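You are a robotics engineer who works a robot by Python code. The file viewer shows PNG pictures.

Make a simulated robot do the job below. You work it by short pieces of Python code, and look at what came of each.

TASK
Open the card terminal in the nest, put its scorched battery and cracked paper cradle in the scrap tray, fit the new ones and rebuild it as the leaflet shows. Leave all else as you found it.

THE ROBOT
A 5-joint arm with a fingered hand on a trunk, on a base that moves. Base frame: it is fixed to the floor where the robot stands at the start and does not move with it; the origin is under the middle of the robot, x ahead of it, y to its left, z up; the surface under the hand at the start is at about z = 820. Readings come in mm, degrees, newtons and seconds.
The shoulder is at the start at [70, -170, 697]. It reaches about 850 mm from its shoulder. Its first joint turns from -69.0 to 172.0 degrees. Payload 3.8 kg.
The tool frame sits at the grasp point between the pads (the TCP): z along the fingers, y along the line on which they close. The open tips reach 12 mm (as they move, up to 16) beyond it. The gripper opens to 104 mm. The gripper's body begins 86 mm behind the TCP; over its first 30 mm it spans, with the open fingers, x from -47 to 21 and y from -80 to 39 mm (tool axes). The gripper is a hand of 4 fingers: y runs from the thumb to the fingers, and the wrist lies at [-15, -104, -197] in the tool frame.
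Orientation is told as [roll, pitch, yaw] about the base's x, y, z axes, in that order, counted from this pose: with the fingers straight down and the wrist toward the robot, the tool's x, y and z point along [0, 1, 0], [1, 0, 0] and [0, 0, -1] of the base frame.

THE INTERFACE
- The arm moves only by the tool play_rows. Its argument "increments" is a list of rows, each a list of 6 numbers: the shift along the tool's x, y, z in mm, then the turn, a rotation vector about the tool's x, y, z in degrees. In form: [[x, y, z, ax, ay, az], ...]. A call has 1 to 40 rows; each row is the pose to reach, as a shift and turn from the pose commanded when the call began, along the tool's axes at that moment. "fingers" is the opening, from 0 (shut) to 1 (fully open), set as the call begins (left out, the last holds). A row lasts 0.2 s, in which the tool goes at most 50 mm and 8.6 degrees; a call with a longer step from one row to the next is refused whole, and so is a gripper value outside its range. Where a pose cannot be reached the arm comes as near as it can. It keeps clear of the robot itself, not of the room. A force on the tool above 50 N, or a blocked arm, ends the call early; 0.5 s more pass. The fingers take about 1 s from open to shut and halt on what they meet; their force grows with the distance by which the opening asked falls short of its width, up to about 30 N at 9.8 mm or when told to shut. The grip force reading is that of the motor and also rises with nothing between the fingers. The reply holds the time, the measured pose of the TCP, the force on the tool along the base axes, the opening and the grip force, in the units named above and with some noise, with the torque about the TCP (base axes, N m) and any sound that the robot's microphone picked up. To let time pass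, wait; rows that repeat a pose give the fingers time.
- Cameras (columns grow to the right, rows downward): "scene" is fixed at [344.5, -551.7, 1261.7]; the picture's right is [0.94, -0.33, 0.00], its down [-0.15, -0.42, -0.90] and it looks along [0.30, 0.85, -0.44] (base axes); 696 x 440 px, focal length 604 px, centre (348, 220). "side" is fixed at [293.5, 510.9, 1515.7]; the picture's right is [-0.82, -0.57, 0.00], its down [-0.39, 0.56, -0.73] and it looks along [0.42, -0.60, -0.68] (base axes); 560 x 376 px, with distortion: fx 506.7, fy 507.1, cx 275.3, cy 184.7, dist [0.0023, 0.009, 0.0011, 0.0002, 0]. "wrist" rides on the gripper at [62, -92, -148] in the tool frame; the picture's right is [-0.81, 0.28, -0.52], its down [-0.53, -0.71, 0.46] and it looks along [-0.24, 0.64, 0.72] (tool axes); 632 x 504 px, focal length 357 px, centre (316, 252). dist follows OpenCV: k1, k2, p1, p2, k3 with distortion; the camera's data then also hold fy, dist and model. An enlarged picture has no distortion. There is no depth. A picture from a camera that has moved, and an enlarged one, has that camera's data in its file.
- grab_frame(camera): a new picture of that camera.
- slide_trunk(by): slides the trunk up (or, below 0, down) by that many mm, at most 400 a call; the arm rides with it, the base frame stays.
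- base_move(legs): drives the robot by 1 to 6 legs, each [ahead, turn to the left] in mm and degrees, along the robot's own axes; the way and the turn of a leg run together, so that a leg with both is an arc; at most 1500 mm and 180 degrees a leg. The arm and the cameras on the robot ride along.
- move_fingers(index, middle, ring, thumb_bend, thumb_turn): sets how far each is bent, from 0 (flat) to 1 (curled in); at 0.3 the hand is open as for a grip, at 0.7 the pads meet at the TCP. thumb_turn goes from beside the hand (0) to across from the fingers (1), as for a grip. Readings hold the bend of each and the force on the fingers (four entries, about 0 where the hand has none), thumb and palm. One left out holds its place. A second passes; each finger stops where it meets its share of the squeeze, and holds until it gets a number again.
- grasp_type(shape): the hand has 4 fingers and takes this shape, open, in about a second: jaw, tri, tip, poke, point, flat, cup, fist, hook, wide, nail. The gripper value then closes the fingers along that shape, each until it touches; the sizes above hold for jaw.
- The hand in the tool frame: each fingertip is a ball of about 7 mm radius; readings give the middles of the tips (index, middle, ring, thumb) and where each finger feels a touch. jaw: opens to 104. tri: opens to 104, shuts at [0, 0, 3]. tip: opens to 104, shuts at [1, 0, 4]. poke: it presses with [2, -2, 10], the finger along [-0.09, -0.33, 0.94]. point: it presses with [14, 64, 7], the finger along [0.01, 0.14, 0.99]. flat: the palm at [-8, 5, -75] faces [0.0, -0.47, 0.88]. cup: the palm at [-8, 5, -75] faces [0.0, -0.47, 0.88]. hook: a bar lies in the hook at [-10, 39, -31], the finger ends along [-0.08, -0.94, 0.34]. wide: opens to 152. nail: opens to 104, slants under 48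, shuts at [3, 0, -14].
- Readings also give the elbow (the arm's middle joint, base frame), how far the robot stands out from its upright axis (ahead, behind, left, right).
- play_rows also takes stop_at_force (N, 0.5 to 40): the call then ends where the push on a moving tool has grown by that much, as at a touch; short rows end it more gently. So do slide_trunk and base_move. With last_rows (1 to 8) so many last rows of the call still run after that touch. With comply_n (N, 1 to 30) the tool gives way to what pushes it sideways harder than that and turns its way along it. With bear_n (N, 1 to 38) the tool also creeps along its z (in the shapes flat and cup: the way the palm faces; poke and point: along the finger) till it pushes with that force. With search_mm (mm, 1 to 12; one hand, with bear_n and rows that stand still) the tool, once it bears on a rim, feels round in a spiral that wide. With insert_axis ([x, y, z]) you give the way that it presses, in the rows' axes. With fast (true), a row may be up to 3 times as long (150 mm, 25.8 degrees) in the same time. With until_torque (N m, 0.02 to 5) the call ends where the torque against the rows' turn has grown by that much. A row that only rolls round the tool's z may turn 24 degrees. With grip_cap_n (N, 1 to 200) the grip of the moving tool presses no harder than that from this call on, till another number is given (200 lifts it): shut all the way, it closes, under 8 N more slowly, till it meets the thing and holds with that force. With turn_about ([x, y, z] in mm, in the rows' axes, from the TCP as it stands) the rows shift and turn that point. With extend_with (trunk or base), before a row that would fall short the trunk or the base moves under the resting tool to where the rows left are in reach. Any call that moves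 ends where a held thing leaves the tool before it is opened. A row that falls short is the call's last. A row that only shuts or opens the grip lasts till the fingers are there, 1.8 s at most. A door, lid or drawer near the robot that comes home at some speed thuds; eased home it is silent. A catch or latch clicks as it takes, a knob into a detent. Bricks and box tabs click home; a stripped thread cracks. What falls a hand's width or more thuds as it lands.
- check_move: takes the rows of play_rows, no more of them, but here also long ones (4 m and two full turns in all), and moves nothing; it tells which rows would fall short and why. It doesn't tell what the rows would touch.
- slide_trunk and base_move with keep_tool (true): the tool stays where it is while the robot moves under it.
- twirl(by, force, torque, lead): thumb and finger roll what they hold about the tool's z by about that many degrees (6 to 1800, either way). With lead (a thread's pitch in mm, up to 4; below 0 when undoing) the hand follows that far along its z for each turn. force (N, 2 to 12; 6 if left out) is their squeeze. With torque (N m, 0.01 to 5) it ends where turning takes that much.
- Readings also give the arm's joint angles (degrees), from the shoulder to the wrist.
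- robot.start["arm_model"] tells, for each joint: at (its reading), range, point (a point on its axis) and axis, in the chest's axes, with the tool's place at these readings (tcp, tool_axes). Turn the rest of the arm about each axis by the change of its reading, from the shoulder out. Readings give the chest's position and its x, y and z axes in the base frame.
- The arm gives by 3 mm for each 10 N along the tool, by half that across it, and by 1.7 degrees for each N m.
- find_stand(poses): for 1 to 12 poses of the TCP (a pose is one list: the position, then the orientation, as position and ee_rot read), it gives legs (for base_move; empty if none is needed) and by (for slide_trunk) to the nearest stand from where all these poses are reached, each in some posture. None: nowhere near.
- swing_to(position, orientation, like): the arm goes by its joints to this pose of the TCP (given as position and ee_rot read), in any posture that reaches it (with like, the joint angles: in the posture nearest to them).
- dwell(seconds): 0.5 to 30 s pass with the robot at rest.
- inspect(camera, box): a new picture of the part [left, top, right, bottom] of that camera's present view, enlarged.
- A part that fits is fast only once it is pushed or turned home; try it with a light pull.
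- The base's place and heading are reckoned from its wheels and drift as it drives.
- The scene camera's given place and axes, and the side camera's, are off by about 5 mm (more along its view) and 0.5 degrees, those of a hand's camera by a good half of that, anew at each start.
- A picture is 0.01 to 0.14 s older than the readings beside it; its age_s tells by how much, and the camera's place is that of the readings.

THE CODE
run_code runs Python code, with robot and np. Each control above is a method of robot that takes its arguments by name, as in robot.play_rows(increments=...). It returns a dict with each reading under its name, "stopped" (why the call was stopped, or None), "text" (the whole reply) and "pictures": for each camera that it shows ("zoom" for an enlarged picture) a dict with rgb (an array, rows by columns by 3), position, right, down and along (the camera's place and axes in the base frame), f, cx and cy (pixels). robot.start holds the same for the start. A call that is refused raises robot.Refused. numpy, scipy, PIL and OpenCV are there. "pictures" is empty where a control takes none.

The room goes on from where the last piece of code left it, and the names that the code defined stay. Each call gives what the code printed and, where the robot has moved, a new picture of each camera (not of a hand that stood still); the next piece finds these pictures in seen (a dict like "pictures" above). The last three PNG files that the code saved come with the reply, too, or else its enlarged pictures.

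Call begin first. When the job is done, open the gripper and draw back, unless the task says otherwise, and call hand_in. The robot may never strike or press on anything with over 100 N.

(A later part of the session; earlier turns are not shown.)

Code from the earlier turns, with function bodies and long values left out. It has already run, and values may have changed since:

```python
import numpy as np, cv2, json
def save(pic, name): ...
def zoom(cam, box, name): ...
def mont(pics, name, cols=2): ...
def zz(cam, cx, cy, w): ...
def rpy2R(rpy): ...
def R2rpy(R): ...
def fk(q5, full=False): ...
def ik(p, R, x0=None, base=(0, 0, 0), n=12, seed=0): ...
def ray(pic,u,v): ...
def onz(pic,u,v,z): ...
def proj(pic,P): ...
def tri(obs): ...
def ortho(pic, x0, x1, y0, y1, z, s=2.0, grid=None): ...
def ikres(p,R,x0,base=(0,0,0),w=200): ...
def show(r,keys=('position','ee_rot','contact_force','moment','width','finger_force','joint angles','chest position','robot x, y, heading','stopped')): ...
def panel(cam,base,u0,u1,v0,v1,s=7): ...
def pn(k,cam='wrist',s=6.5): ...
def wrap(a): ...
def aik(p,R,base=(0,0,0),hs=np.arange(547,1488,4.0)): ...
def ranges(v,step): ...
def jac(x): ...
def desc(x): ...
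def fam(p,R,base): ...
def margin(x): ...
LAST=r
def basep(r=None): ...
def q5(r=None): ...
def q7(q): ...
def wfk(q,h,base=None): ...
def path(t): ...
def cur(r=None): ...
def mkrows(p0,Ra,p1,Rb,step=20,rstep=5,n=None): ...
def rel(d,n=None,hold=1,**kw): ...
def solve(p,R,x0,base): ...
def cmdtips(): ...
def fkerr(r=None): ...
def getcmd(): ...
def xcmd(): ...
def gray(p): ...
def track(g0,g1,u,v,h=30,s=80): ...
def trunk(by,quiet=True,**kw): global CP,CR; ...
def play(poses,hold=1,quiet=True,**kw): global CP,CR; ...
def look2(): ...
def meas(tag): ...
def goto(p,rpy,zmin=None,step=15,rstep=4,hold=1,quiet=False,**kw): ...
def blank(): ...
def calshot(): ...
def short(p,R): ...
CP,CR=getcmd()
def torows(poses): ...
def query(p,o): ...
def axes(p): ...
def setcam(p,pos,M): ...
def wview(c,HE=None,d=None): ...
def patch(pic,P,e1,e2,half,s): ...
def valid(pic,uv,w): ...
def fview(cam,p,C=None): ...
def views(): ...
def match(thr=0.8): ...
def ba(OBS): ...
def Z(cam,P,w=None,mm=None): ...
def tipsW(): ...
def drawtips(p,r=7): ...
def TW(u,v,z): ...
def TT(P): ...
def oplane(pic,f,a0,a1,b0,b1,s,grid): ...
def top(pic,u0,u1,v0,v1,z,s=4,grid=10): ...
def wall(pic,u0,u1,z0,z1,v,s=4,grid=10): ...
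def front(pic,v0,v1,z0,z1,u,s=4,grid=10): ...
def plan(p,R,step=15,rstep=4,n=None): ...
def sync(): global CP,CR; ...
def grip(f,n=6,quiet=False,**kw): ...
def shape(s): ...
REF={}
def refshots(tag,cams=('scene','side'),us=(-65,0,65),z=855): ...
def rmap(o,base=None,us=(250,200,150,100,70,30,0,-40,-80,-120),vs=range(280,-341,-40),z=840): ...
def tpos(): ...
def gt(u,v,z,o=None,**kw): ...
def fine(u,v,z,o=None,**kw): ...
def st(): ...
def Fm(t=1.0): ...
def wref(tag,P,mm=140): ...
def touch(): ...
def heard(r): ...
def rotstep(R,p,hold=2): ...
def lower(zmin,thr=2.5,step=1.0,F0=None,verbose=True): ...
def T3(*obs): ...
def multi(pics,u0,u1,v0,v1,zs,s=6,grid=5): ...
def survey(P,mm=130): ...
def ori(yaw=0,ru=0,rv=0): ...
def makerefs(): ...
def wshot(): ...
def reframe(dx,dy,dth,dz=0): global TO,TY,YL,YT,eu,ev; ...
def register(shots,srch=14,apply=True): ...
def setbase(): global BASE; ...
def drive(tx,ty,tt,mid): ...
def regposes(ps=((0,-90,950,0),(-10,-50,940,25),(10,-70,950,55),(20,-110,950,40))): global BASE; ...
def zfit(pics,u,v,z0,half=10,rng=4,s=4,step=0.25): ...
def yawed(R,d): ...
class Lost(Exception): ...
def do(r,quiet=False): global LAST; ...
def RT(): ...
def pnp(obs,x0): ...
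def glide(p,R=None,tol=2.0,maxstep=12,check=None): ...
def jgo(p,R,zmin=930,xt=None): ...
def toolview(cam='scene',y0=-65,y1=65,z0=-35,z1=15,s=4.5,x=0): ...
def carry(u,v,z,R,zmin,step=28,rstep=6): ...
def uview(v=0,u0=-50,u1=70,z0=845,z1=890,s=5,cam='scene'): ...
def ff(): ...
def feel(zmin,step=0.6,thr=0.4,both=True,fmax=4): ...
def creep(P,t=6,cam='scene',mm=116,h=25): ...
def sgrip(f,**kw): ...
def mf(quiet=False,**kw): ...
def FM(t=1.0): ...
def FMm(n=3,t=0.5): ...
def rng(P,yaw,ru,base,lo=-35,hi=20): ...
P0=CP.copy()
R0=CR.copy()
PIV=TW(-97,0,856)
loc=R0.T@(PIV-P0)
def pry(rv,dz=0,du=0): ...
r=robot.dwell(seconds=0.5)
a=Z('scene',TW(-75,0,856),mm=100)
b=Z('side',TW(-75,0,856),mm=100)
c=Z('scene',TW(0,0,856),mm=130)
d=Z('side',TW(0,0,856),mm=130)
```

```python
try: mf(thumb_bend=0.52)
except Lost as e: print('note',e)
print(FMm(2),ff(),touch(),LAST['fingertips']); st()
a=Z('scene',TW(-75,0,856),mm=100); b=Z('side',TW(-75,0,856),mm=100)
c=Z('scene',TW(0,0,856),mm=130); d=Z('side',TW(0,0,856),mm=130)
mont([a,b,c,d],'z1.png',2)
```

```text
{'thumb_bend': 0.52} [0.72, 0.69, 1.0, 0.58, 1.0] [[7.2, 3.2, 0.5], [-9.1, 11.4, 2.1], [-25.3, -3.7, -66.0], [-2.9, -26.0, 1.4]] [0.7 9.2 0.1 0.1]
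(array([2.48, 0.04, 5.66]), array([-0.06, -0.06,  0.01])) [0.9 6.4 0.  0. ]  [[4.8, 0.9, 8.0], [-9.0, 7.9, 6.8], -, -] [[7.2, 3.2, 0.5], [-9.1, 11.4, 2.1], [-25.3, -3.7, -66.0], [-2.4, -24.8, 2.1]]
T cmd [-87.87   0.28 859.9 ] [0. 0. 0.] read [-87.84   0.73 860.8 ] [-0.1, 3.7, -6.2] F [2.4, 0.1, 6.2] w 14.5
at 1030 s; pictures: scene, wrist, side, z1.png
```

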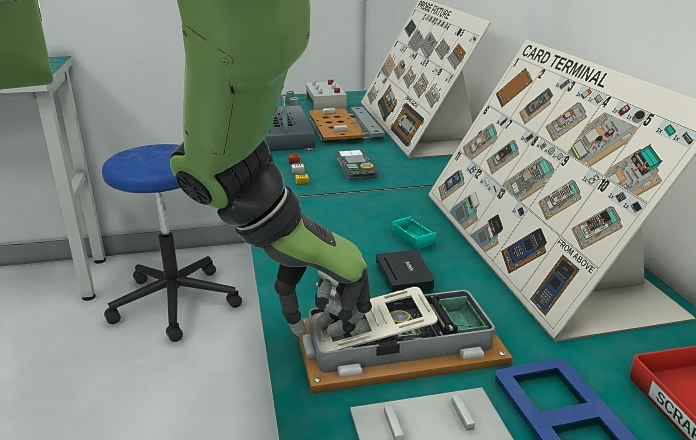

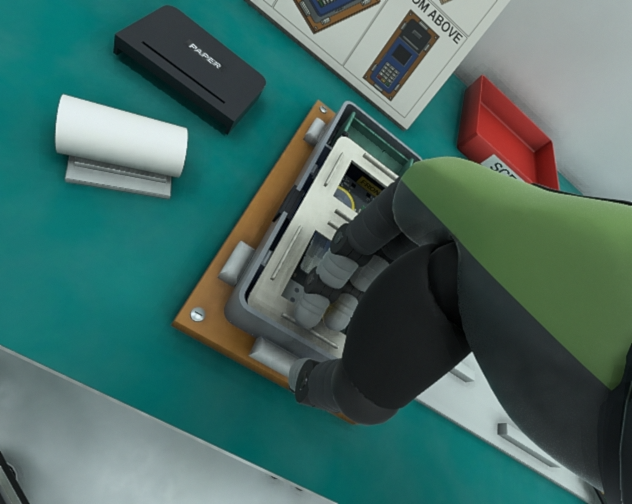

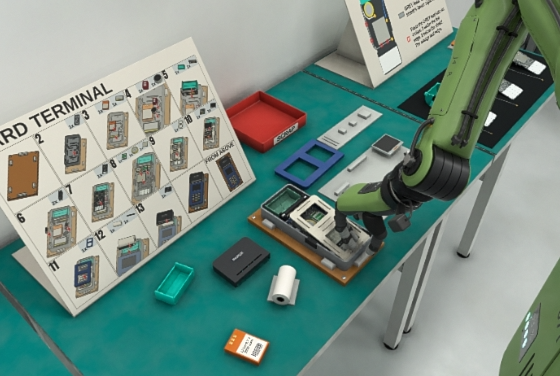

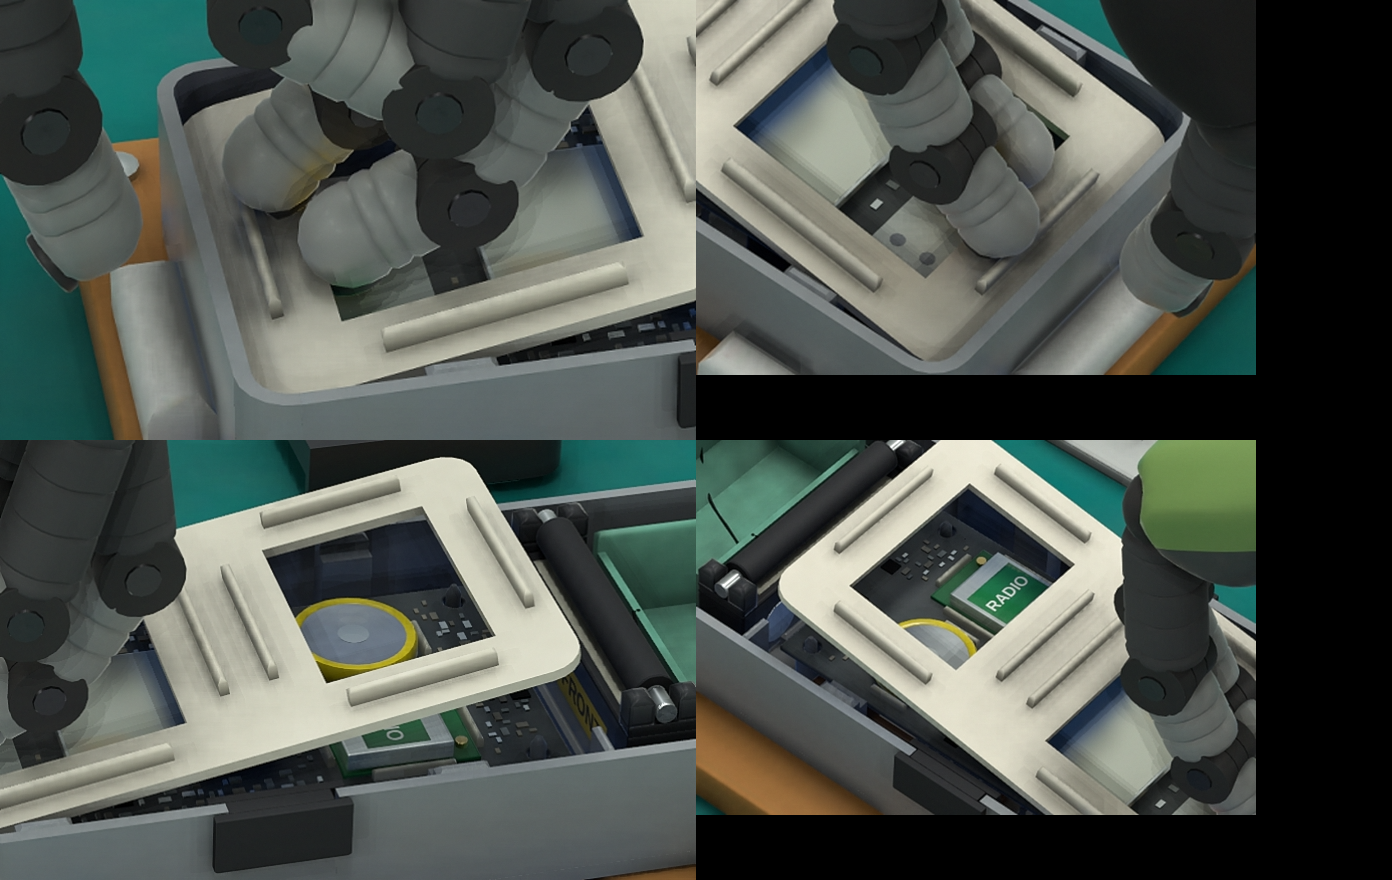

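```python
import types,dis
R0=np.array([[0.,1,0],[1,0,0],[0,0,-1]])
mine={'R0','P0','F0','M0','P','am','res','rng','t','s','d','a','b','c','f','n','r','x','y','h','row','k','i','loc','PIV','a0','a1','a2','b2','c2','yaw','rv','pry','FM','FMm'}
def gl(code):
    o={i.argval for i in dis.get_instructions(code) if i.opname=='LOAD_GLOBAL'}
    for c_ in code.co_consts:
        if hasattr(c_,'co_code'): o|=gl(c_)
    return o
ALLG=set()
for n_,f_ in list(globals().items()):
    if isinstance(f_,types.FunctionType) and f_.__code__.co_filename.startswith('code'):
        g_=gl(f_.__code__); ALLG|=g_
        if g_&mine: print(n_,f_.__code__.co_filename,g_&mine)
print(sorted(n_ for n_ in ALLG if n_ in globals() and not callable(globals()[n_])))
sync(); st()
```

```text
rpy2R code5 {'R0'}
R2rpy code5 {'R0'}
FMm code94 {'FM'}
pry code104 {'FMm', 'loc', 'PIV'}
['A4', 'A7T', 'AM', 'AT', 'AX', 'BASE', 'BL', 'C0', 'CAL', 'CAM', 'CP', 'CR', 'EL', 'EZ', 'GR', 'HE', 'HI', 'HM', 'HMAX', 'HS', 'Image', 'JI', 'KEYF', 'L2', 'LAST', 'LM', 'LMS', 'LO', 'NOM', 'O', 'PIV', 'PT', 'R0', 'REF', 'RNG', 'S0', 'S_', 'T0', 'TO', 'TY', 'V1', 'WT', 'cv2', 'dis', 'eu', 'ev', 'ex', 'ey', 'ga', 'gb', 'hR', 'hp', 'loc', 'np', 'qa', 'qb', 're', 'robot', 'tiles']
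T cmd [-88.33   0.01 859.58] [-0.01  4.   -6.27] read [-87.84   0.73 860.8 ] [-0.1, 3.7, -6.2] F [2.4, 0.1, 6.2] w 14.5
at 1031 s; pictures: scene, wrist, side
```

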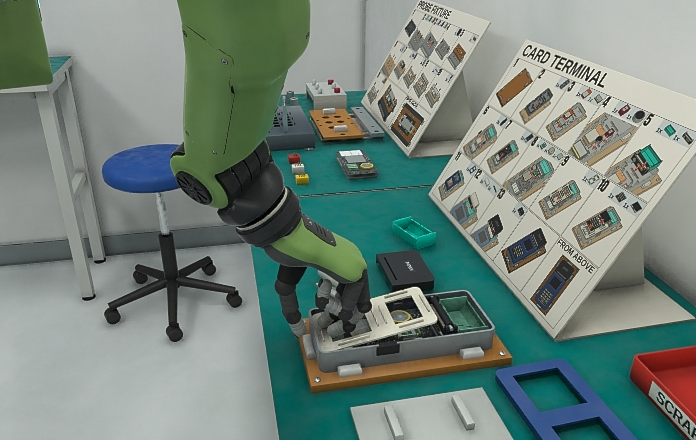

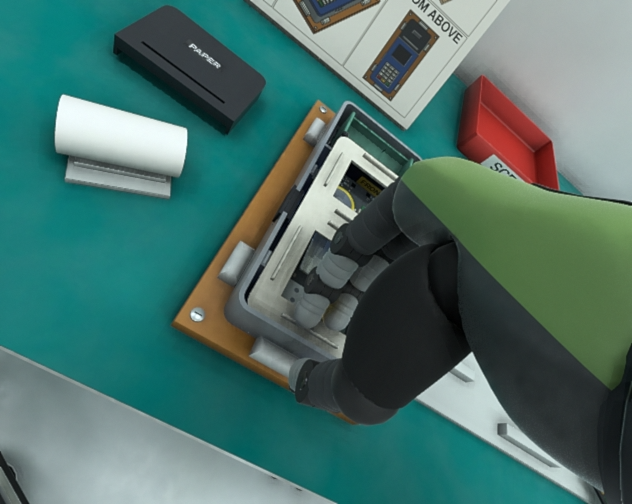

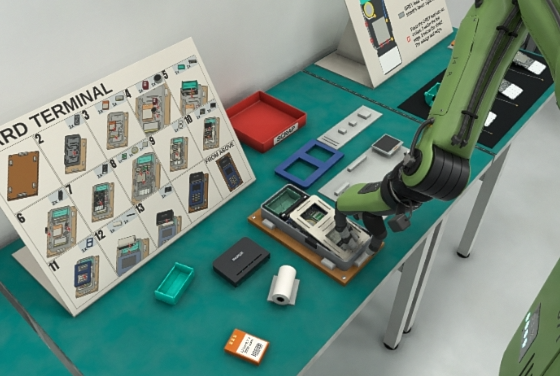

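```python
p_=TT(CP)
for dv in (-2,-4.5):
    rotstep(ori(0,0,4),TW(p_[0],p_[1]+dv,p_[2]))
    print(FMm(2),ff(),touch(),heard(LAST))
a=Z('scene',TW(-30,0,860),mm=180); b=Z('side',TW(-30,0,860),mm=180)
mont([a,b],'z1.png',2)
```

```text
(array([2.49, 1.27, 5.25]), array([-0.03, -0.04,  0.01])) [0.9 4.9 0.  0. ]  [[4.2, 1.6, 7.7], [-9.4, 8.9, 7.1], -, -] []
(array([2.05, 0.9 , 3.57]), array([ 0.01, -0.03,  0.01])) [3.5 2.3 0.1 0.1]  [[4.1, 0.5, 8.1], [-8.8, 8.0, 6.9], -, -] []
at 1037 s; pictures: scene, wrist, side, z1.png
```

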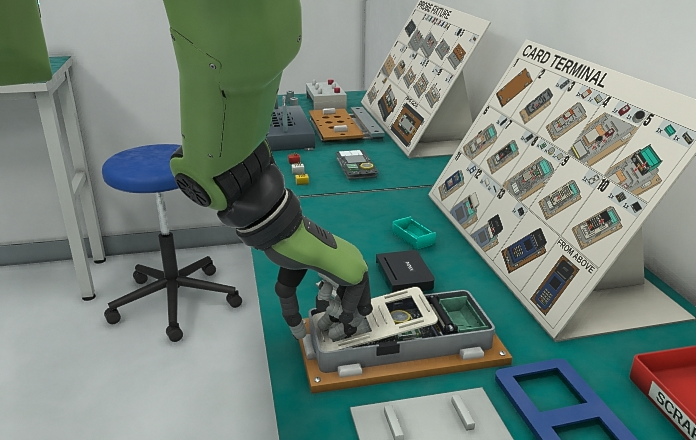

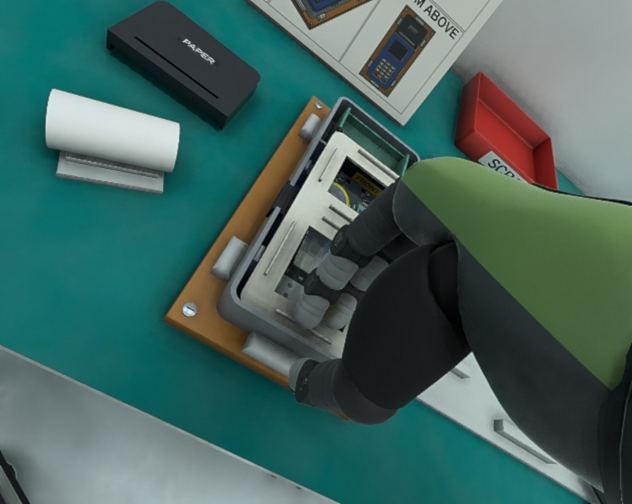

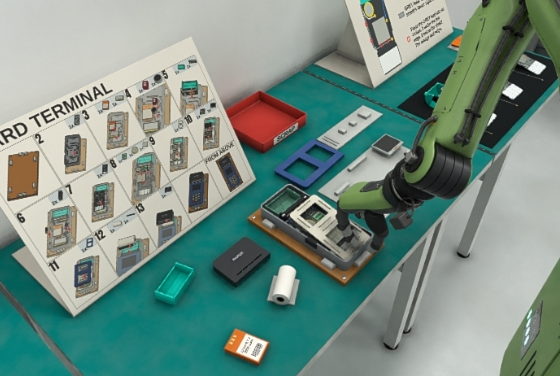

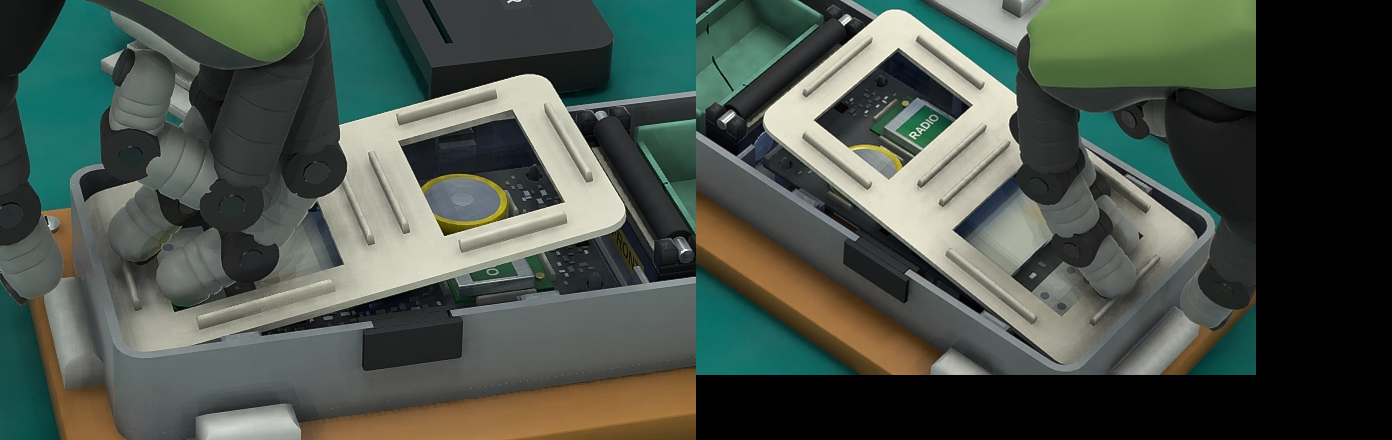

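```python
for pa,pb in [((401,143),(207,164)),((519,116),(136,105)),((564,203),(203,48)),((444,235),(275,105))]:
    print(T3((a,*pa),(b,*pb)))
```

```text
(array([-11.8,  15.8, 870.8]), array([0., 0.]))
(array([ 19.4,  14.2, 875.7]), array([0.5, 0.5]))
(array([ 20.2, -22.4, 873.6]), array([0.1, 0.1]))
(array([-10.8, -21.8, 868.1]), array([0.1, 0.1]))
at 1037 s; pictures: none, as the robot has not moved
```

```python
for i in range(8):
    try: trunk(1.0)
    except Lost as e: print('note',e)
    print(round(CP[2],1),ff(),heard(LAST))
trunk(25)
a=Z('scene',TW(-30,0,857),mm=170); b=Z('side',TW(-30,0,857),mm=170)
mont([a,b],'z1.png',2)
```

```text
860.6 [2.  2.2 0.  0. ] []
861.6 [0.9 1.9 0.  0. ] []
862.6 [0.  1.1 0.2 0. ] []
863.6 [0.  0.6 0.  0. ] []
864.6 [0.  0.3 0.1 0.1] []
865.6 [0.  0.3 0.  0.1] []
866.6 [0.  0.  0.1 0.1] []
867.6 [0.  0.  0.  0.1] []
at 1043 s; pictures: scene, wrist, side, z1.png
```

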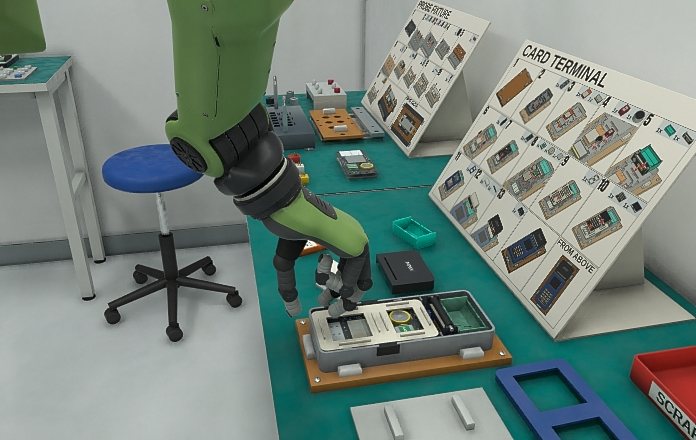

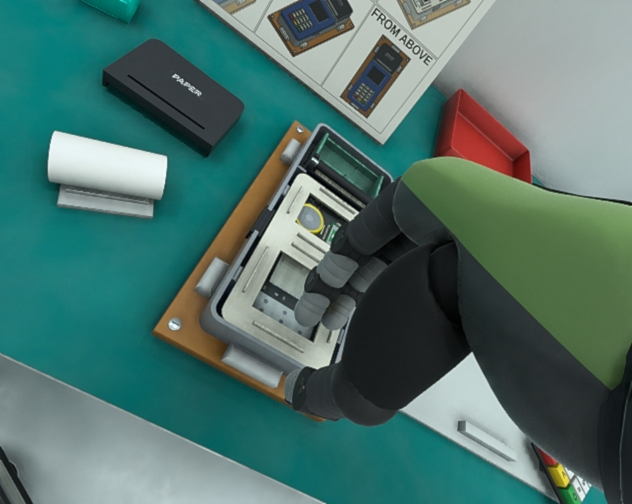

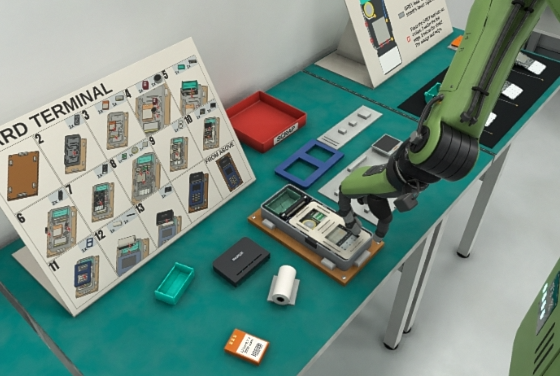

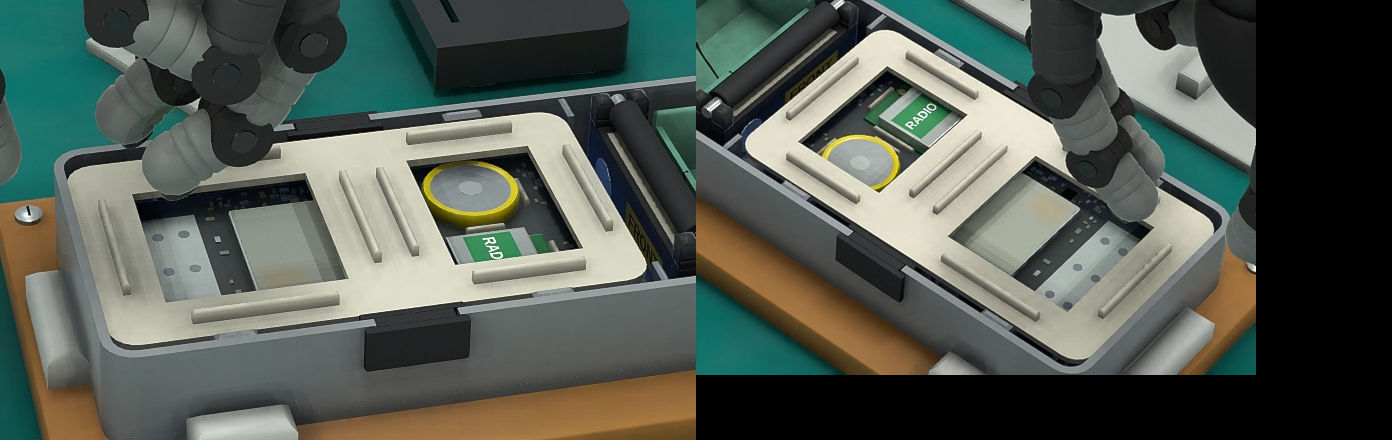

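```python
for pa,pb in [((406,161),(179,199)),((526,146),(104,142)),((580,248),(191,67)),((457,263),(270,116)),((133,194),(375,316)),((305,173),(253,240)),((348,279),(339,158)),((166,302),(460,228))]:
    print(T3((a,*pa),(b,*pb)))
t1=top(a,-105,50,-50,50,857.2,s=4); t2=top(REF['frame']['a'],-105,50,-50,50,857.2,s=4); t3=top(b,-105,50,-50,50,857.2,s=4); t4=top(REF['frame']['b'],-105,50,-50,50,857.2,s=4)
mont([t1,t2,t3,t4],'z1.png',2)
```

```text
(array([ -9.1,  22.9, 855.7]), array([0.2, 0.2]))
(array([ 22. ,  21. , 857.2]), array([0.1, 0.1]))
(array([ 22.1, -22.4, 857.1]), array([0.2, 0.2]))
(array([ -9.1, -22.2, 857. ]), array([0.3, 0.3]))
(array([-80.2,  21.4, 856.7]), array([0.8, 0.8]))
(array([-36. ,  21.7, 856.6]), array([0.5, 0.5]))
(array([-35.8, -22.2, 856.6]), array([0.1, 0.1]))
(array([-79.9, -22.8, 857.2]), array([0.3, 0.3]))
at 1043 s; pictures: z1.png
```

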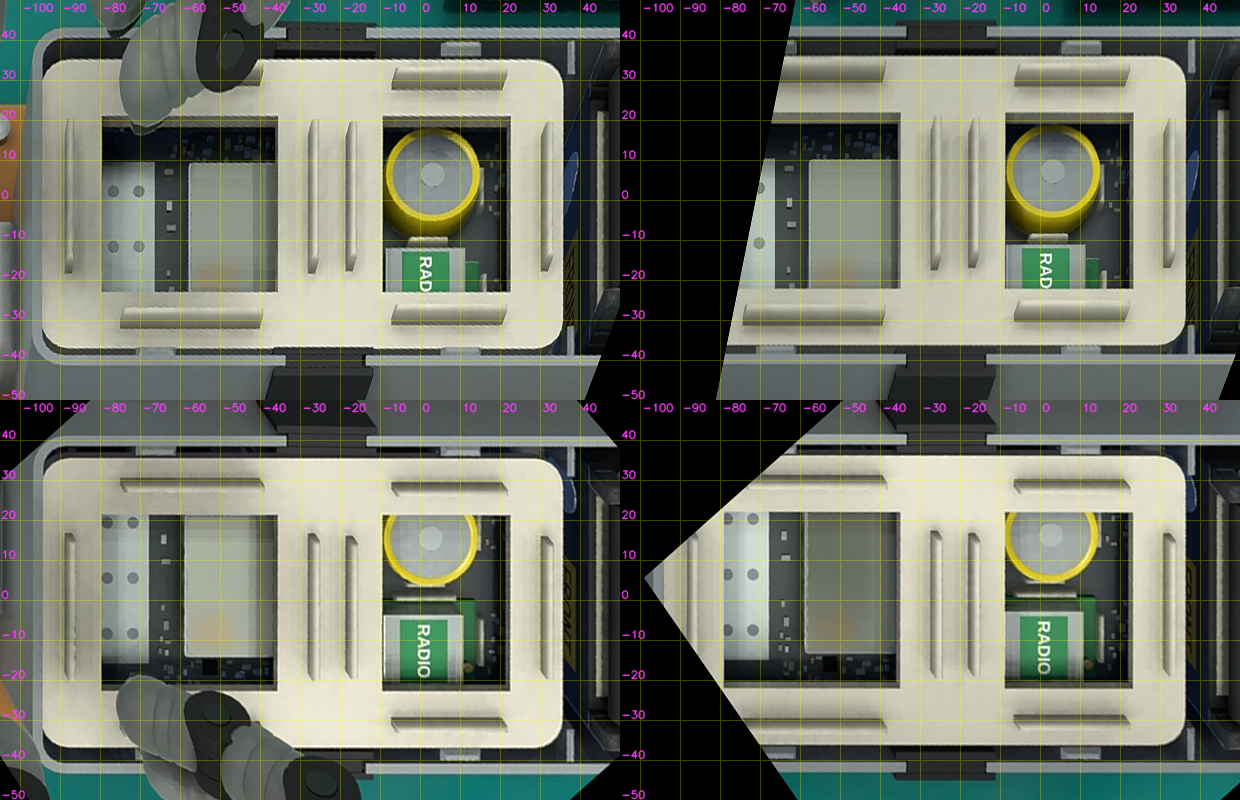

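```python
shape('nail')
grip(0.28,grip_cap_n=5)
gt(-22.5,-2.6,875,ori(0),zmin=870)
fine(-22.5,-2.6,853,ori(0),zmin=850)
trunk(845.6-CP[2]); print(ff())
sgrip(0,grip_cap_n=5)
print(FMm(2),ff(),touch())
for i in range(4):
    trunk(1.2); print(round(CP[2],1),FMm(2),ff(),LAST['width'])
a=Z('scene',TW(-10,0,857),mm=220); b=Z('side',TW(-10,0,857),mm=220)
mont([a,b],'z1.png',2)
```

```text
w 29.6 f 0.0 [0.0, 0.0, 0.0, 0.1, 0.1, 0.0] tips [[2.0, 21.3, -14.5], [-8.7, -4.5, -47.8], [-24.8, -6.9, -55.6], [2.1, -22.1, -15.2]] F [-0.2, 0.3, -0.5]
T cmd [-22.71  -2.66 852.96] [ 0.02  0.03 -6.28] read [-22.67  -2.77 853.2 ] [-0.1, 0.3, -6.1] F [0.4, -0.6, 0.3] w 29.6 
[0.1 0.  0.  0.1]
   >> heard: snap
w 21.2 f 4.7 [7.0, 0.0, 0.0, 0.1, 4.0, 0.0] tips [[2.7, 17.9, -13.8], [-9.7, -4.1, -56.4], [-24.8, -5.7, -63.5], [1.5, -19.2, -14.7]] F [2.6, 0.0, 2.8]
(array([3.02, 0.13, 2.84]), array([ 0.02, -0.01,  0.01])) [7.  0.  0.  3.8]  [[-0.8, 13.6, -7.7], -, -, [-0.6, -13.0, -8.2]]
846.8 (array([ 2.64, -0.03, -0.38]), array([0.01, 0.03, 0.  ])) [5.6 0.  0.  2.7] 20.9
848.0 (array([ 2.28, -0.08, -2.59]), array([0.03, 0.04, 0.01])) [4.6 0.  0.  2.5] 20.5
849.2 (array([ 2.48,  0.5 , -2.33]), array([-0.01,  0.01,  0.01])) [4.7 0.  0.  2.6] 20.5
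850.4 (array([ 1.98,  0.52, -2.24]), array([0.01, 0.02, 0.  ])) [5.  0.1 0.  2.6] 20.5
at 1061 s; pictures: scene, wrist, side, z1.png
```

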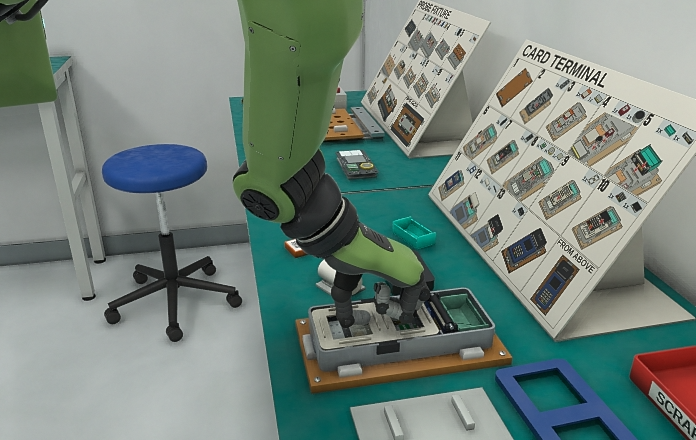

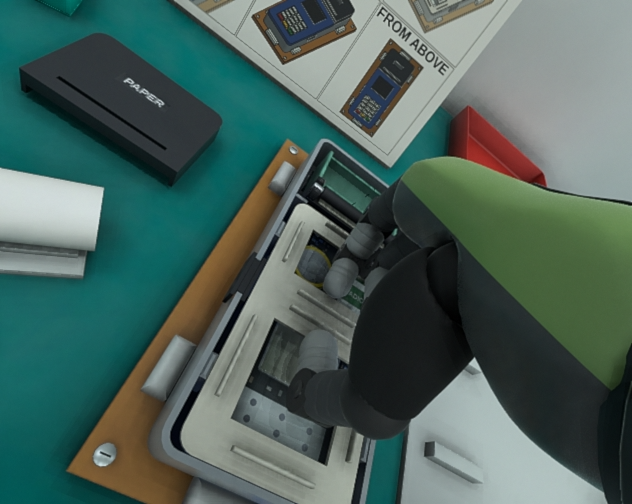

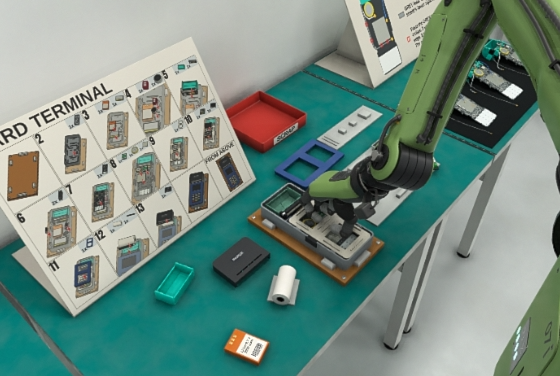

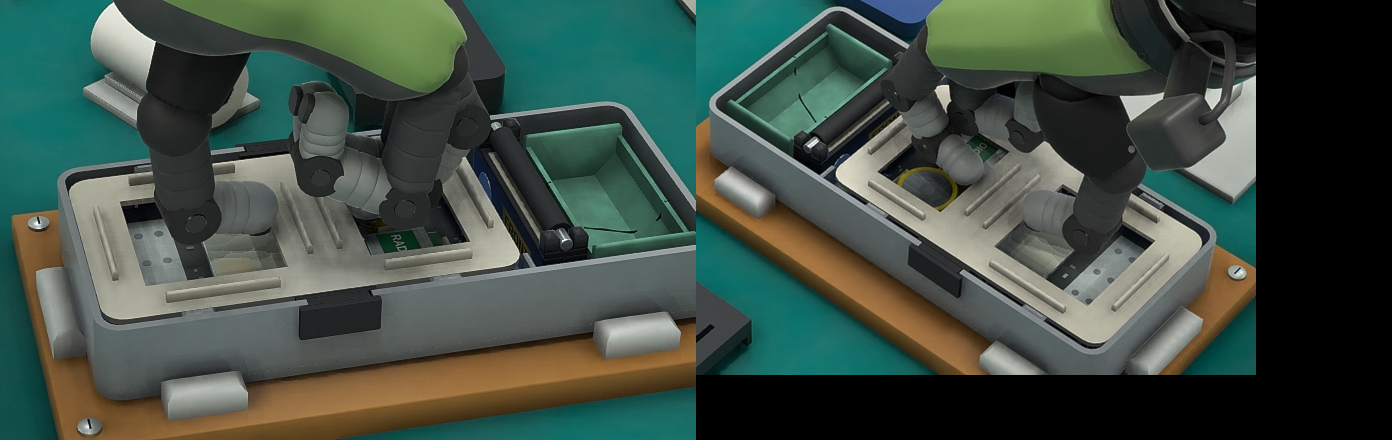

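```python
trunk(-2.4); trunk(-1.4); print(FMm(2))
sgrip(0.29,grip_cap_n=8)
trunk(45)
shape('poke'); print(LAST['fingertips'])
gt(-82,-2,885,ori(0),zmin=880)
a=Z('scene',TW(-75,0,862),mm=130); b=Z('side',TW(-75,0,862),mm=130)
mont([a,b],'z1.png',2); st(); print(LAST['fingertips'])
```

```text
(array([ 2.39, -0.53,  2.38]), array([0.02, 0.01, 0.01]))
w 28.7 f 0.0 [0.0, 0.1, 0.1, 0.0, 0.0, 0.0] tips [[1.5, 22.2, -13.2], [-9.4, -4.2, -48.0], [-25.5, -6.6, -56.7], [2.2, -20.9, -14.1]] F [0.2, 1.1, 0.7]
[[2.3, 5.5, 4.1], [-8.7, -3.4, -42.9], [-24.8, -7.1, -50.7], [12.1, 1.1, -37.7]]
T cmd [-82.  -2. 885.] [ 0.    0.   -6.27] read [-81.75  -1.62 885.5 ] [-0.1, 0.1, -6.2] F [-0.4, 0.0, -0.5] w 0.0 
[[1.7, 0.3, 3.3], [-8.2, -4.6, -46.5], [-24.6, -7.0, -54.6], [6.5, -2.9, -40.5]]
at 1070 s; pictures: scene, wrist, side, z1.png
```

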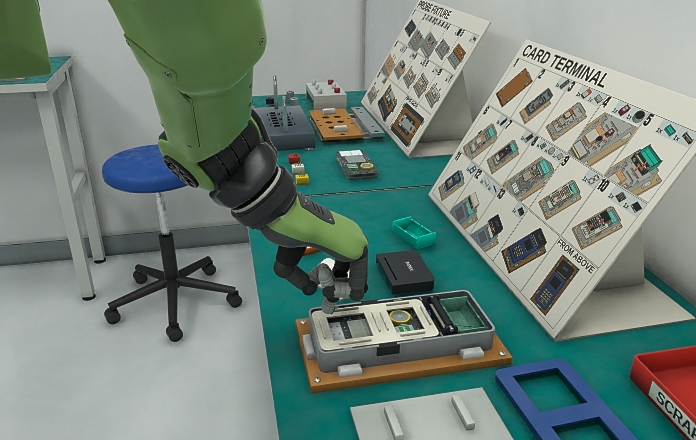

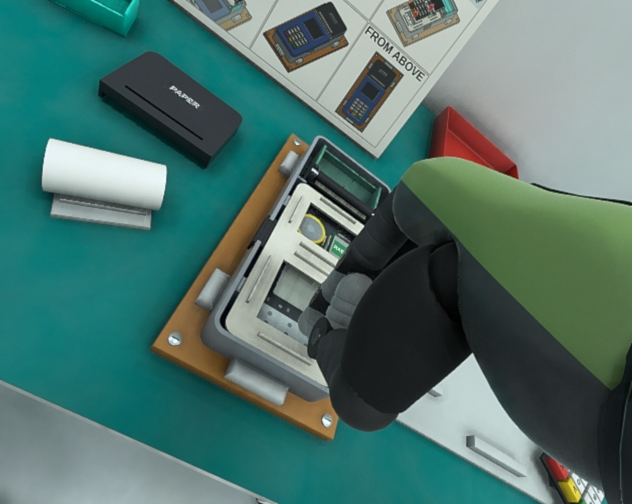

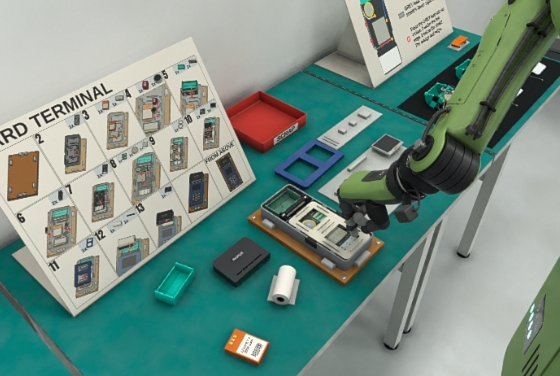

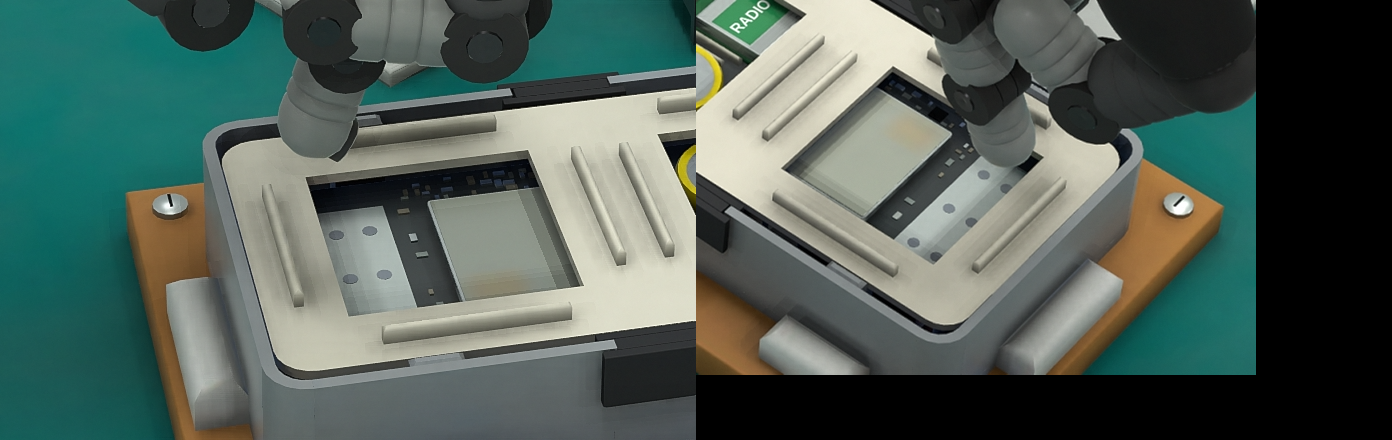

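```python
fine(-88,-1.7,873,ori(0),zmin=872)
popped=False
for i in range(16):
    trunk(-0.8); h_=heard(LAST)
    f=ff(); h_+=heard(LAST); print(round(CP[2],1),f,touch(),h_)
    if any('pop' in x for x in h_): popped=True; break
    if max(f)>16: break
a=Z('scene',TW(-30,0,860),mm=180); b=Z('side',TW(-30,0,860),mm=180)
mont([a,b],'z1.png',2); print(FMm(2))
```

```text
T cmd [-88.19  -2.33 873.66] [ 0.1   0.11 -6.24] read [-88.1   -1.51 873.2 ] [0.0, 0.3, -6.1] F [0.2, 0.6, 0.6] w 0.0 
872.9 [0.  0.  0.  0.1] - []
872.1 [0.1 0.  0.  0. ] - []
871.3 [0.1 0.  0.1 0.1] - []
870.5 [0.  0.1 0.  0. ] - []
869.7 [0. 0. 0. 0.] - []
868.9 [0.2 0.  0.  0. ] - []
868.1 [1.5 0.  0.  0.1]  [[2.4, 0.6, 8.6], -, -, -] []
867.3 [5.3 0.  0.  0. ]  [[2.1, 0.7, 9.3], -, -, -] []
866.5 [7.5 0.  0.1 0.1]  [[1.7, 2.9, 9.2], -, -, -] []
865.7 [13.7  0.   0.   0. ]  [[1.1, 1.2, 8.7], -, -, -] []
864.9 [15.6  0.   0.   0.1]  [[2.0, 1.8, 8.2], -, -, -] []
864.1 [23.4  0.1  0.1  0. ]  [[0.7, 0.9, 9.2], -, -, -] []
(array([-1.33, -5.54, 21.76]), array([-0.03, -0.01,  0.01]))
at 1082 s; pictures: scene, wrist, side, z1.png
```

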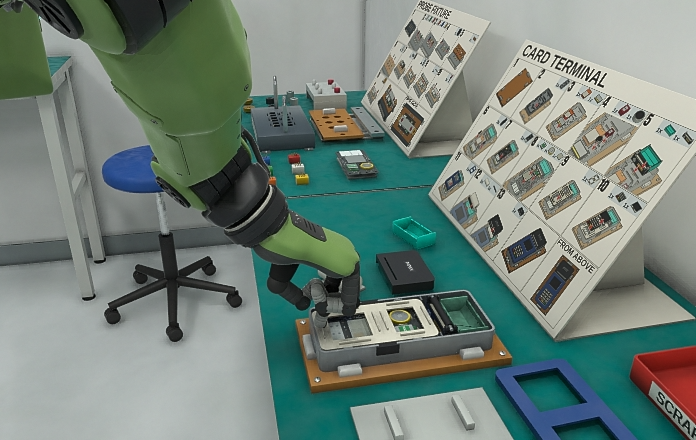

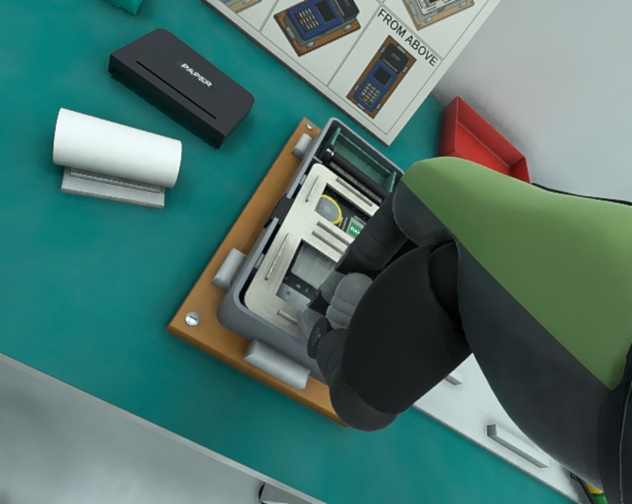

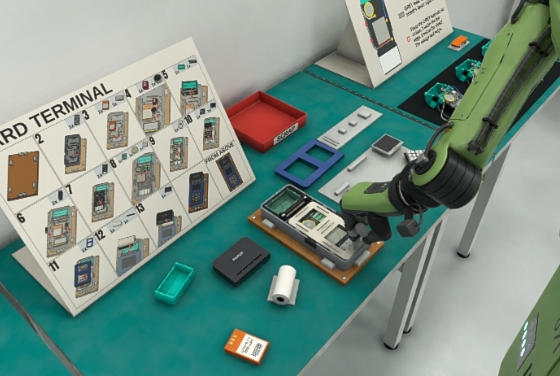

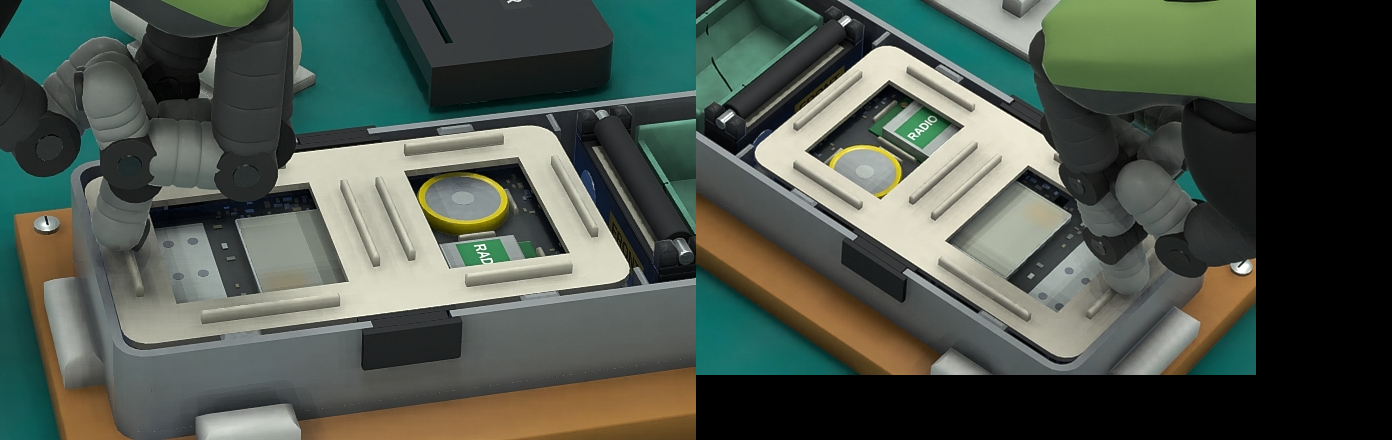

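```python
trunk(30); st(); print(LAST['joint angles'])
shape('tri'); grip(0.25,grip_cap_n=18)
jgo(TW(-88,0.4,895),ori(0,0,4),zmin=885) if LAST['joint angles'][1]<70 else gt(-88,0.4,890,ori(0,0,4),zmin=885)
fine(-88,0.3,868,ori(0,0,4),zmin=866); print(LAST['joint angles'])
trunk(861.5-CP[2])
for i in range(5):
    f=ff(); print(round(CP[2],1),f,touch())
    if max(f)>0.3: break
    trunk(-0.55)
a=Z('scene',TW(-85,0,856),mm=80); b=Z('side',TW(-85,0,856),mm=80)
mont([a,b],'z1.png',2)
```

```text
T cmd [-88.19  -2.33 894.06] [ 0.1   0.11 -6.24] read [-87.53  -2.15 892.7 ] [0.0, 0.2, -6.3] F [0.4, -0.7, -0.4] w 0.0 
[-56.1, 101.0, 0.0, 140.1, 0.0, -60.0, 114.2]
w 24.8 f 0.1 [0.1, 0.0, 0.1, 0.0, 0.0, 0.0] tips [[7.8, 20.4, 4.2], [-8.5, 20.2, 4.6], [-24.6, -7.0, -54.6], [-0.6, -20.8, 3.1]] F [-1.0, 0.4, -0.2]
T cmd [-88.08   0.06 868.28] [ 0.02  4.07 -6.27] read [-88.58   1.05 868.4 ] [-0.1, 4.3, -6.1] F [-0.5, 0.1, 0.7] w 24.8 
[-62.2, 113.6, 0.0, 136.7, 0.0, -56.3, 127.5]
861.5 [0.  0.  0.1 0. ] -
861.0 [0.6 0.  0.1 0. ]  [[9.9, 19.7, 11.5], -, -, -]
at 1093 s; pictures: scene, wrist, side, z1.png
```

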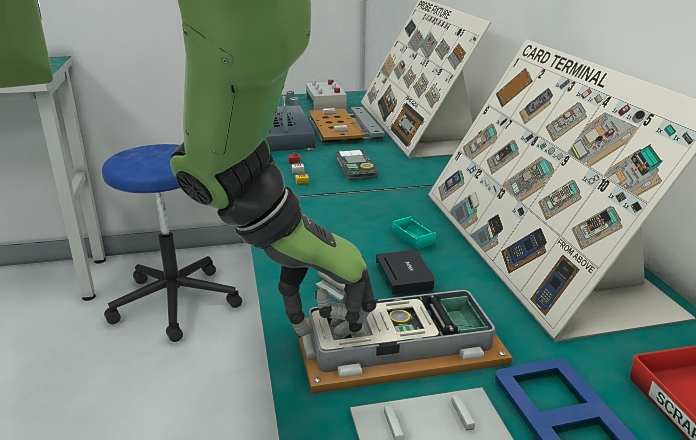

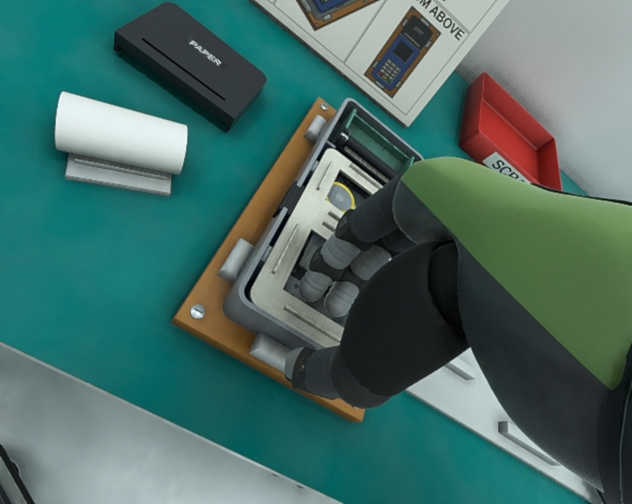

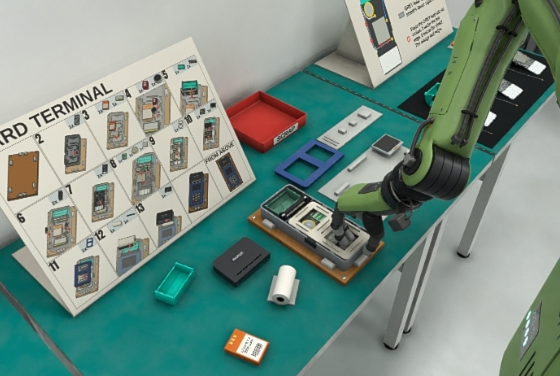

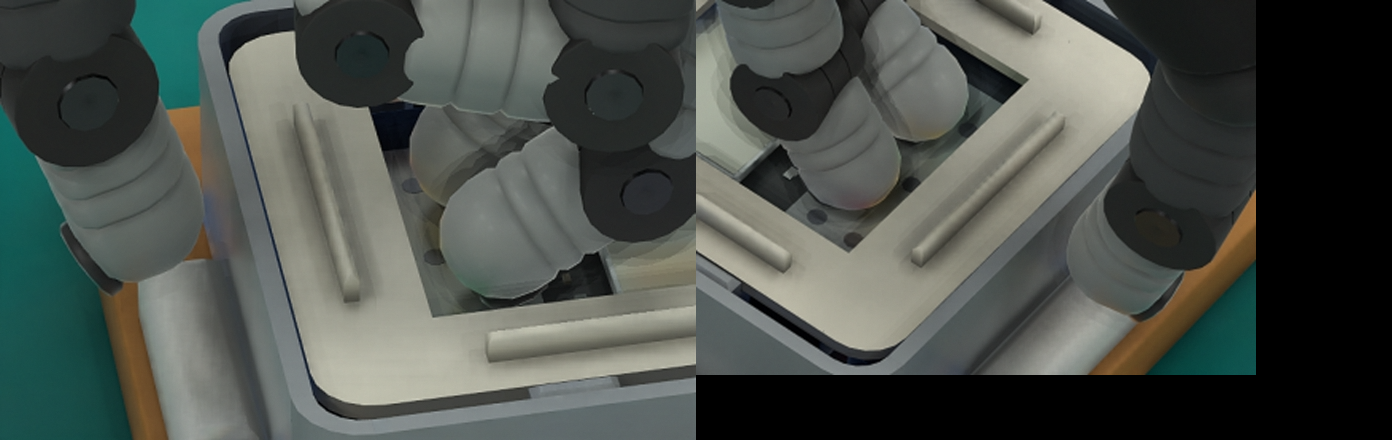

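```python
sgrip(0,grip_cap_n=18); h1=heard(LAST); print(touch())
sgrip(0.25); print(h1,heard(LAST))
a=Z('scene',TW(-30,0,860),mm=180); b=Z('side',TW(-30,0,860),mm=180)
mont([a,b],'z1.png',2); print(FMm(2))
```

```text
>> heard: pop
w 11.2 f 17.7 [23.2, 18.5, 0.0, 0.1, 22.1, 0.0] tips [[7.3, 8.9, 0.9], [-9.2, 10.9, 1.9], [-24.7, -5.2, -64.6], [0.4, -6.8, 0.7]] F [1.0, -3.8, 17.3]
 [[9.2, 9.7, 8.1], [-6.6, 9.3, 8.8], -, [-3.3, -8.3, 8.0]]
w 26.3 f 0.0 [0.1, 0.0, 0.1, 0.0, 0.0, 0.0] tips [[8.3, 20.4, 3.5], [-8.4, 20.4, 4.4], [-25.2, -8.0, -55.2], [-0.3, -21.3, 3.5]] F [0.0, 0.5, -0.1]
['heard: pop'] []
(array([ 0.1 , -0.18, -0.12]), array([-0.03,  0.01, -0.01]))
at 1099 s; pictures: scene, wrist, side, z1.png
```

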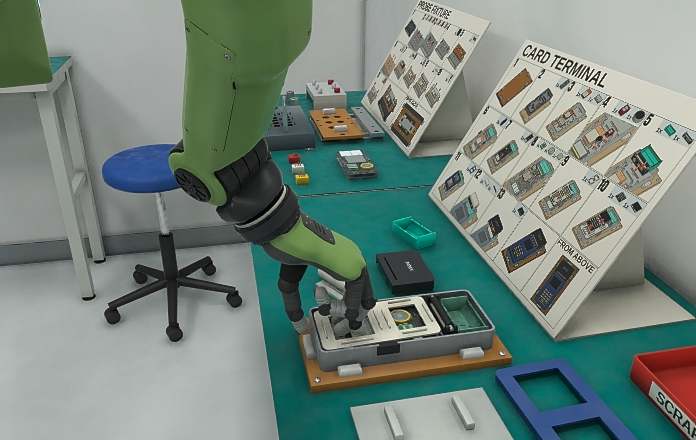

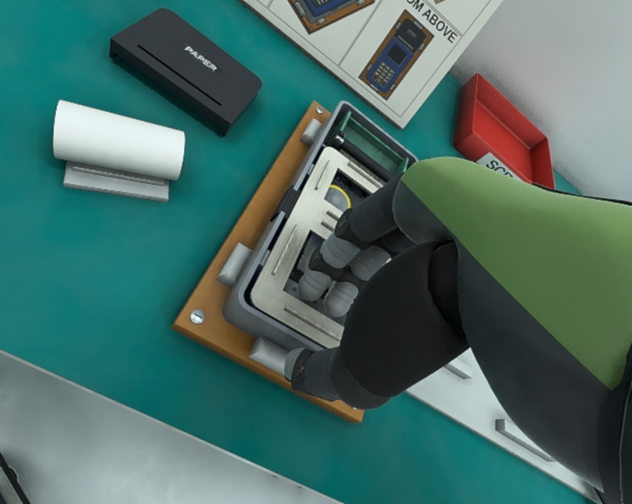

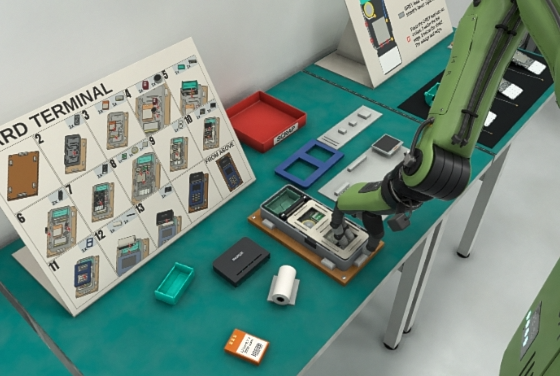

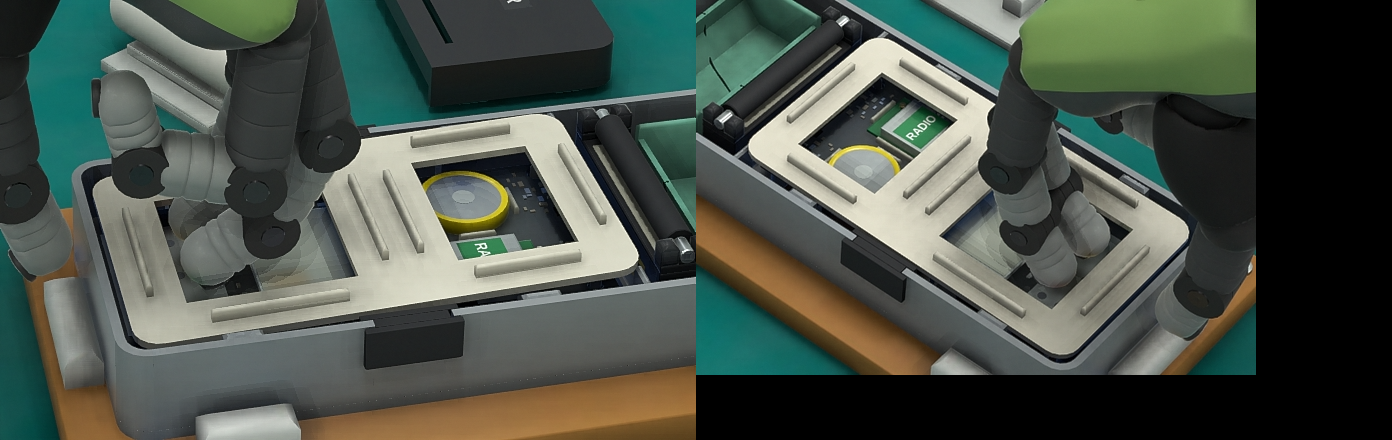

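```python
trunk(45)
shape('nail'); grip(0.29,grip_cap_n=5)
a=Z('scene',TW(-25,0,858),mm=150); b=Z('side',TW(-25,0,858),mm=150)
mont([a,b],'z1.png',2)
```

```text
w 30.5 f 0.1 [0.0, 0.0, 0.0, 0.0, 0.0, 0.0] tips [[2.2, 22.5, -13.1], [-9.2, -3.9, -46.7], [-24.9, -6.9, -54.9], [2.2, -22.7, -15.3]] F [0.6, 0.1, 0.3]
at 1104 s; pictures: scene, wrist, side, z1.png
```

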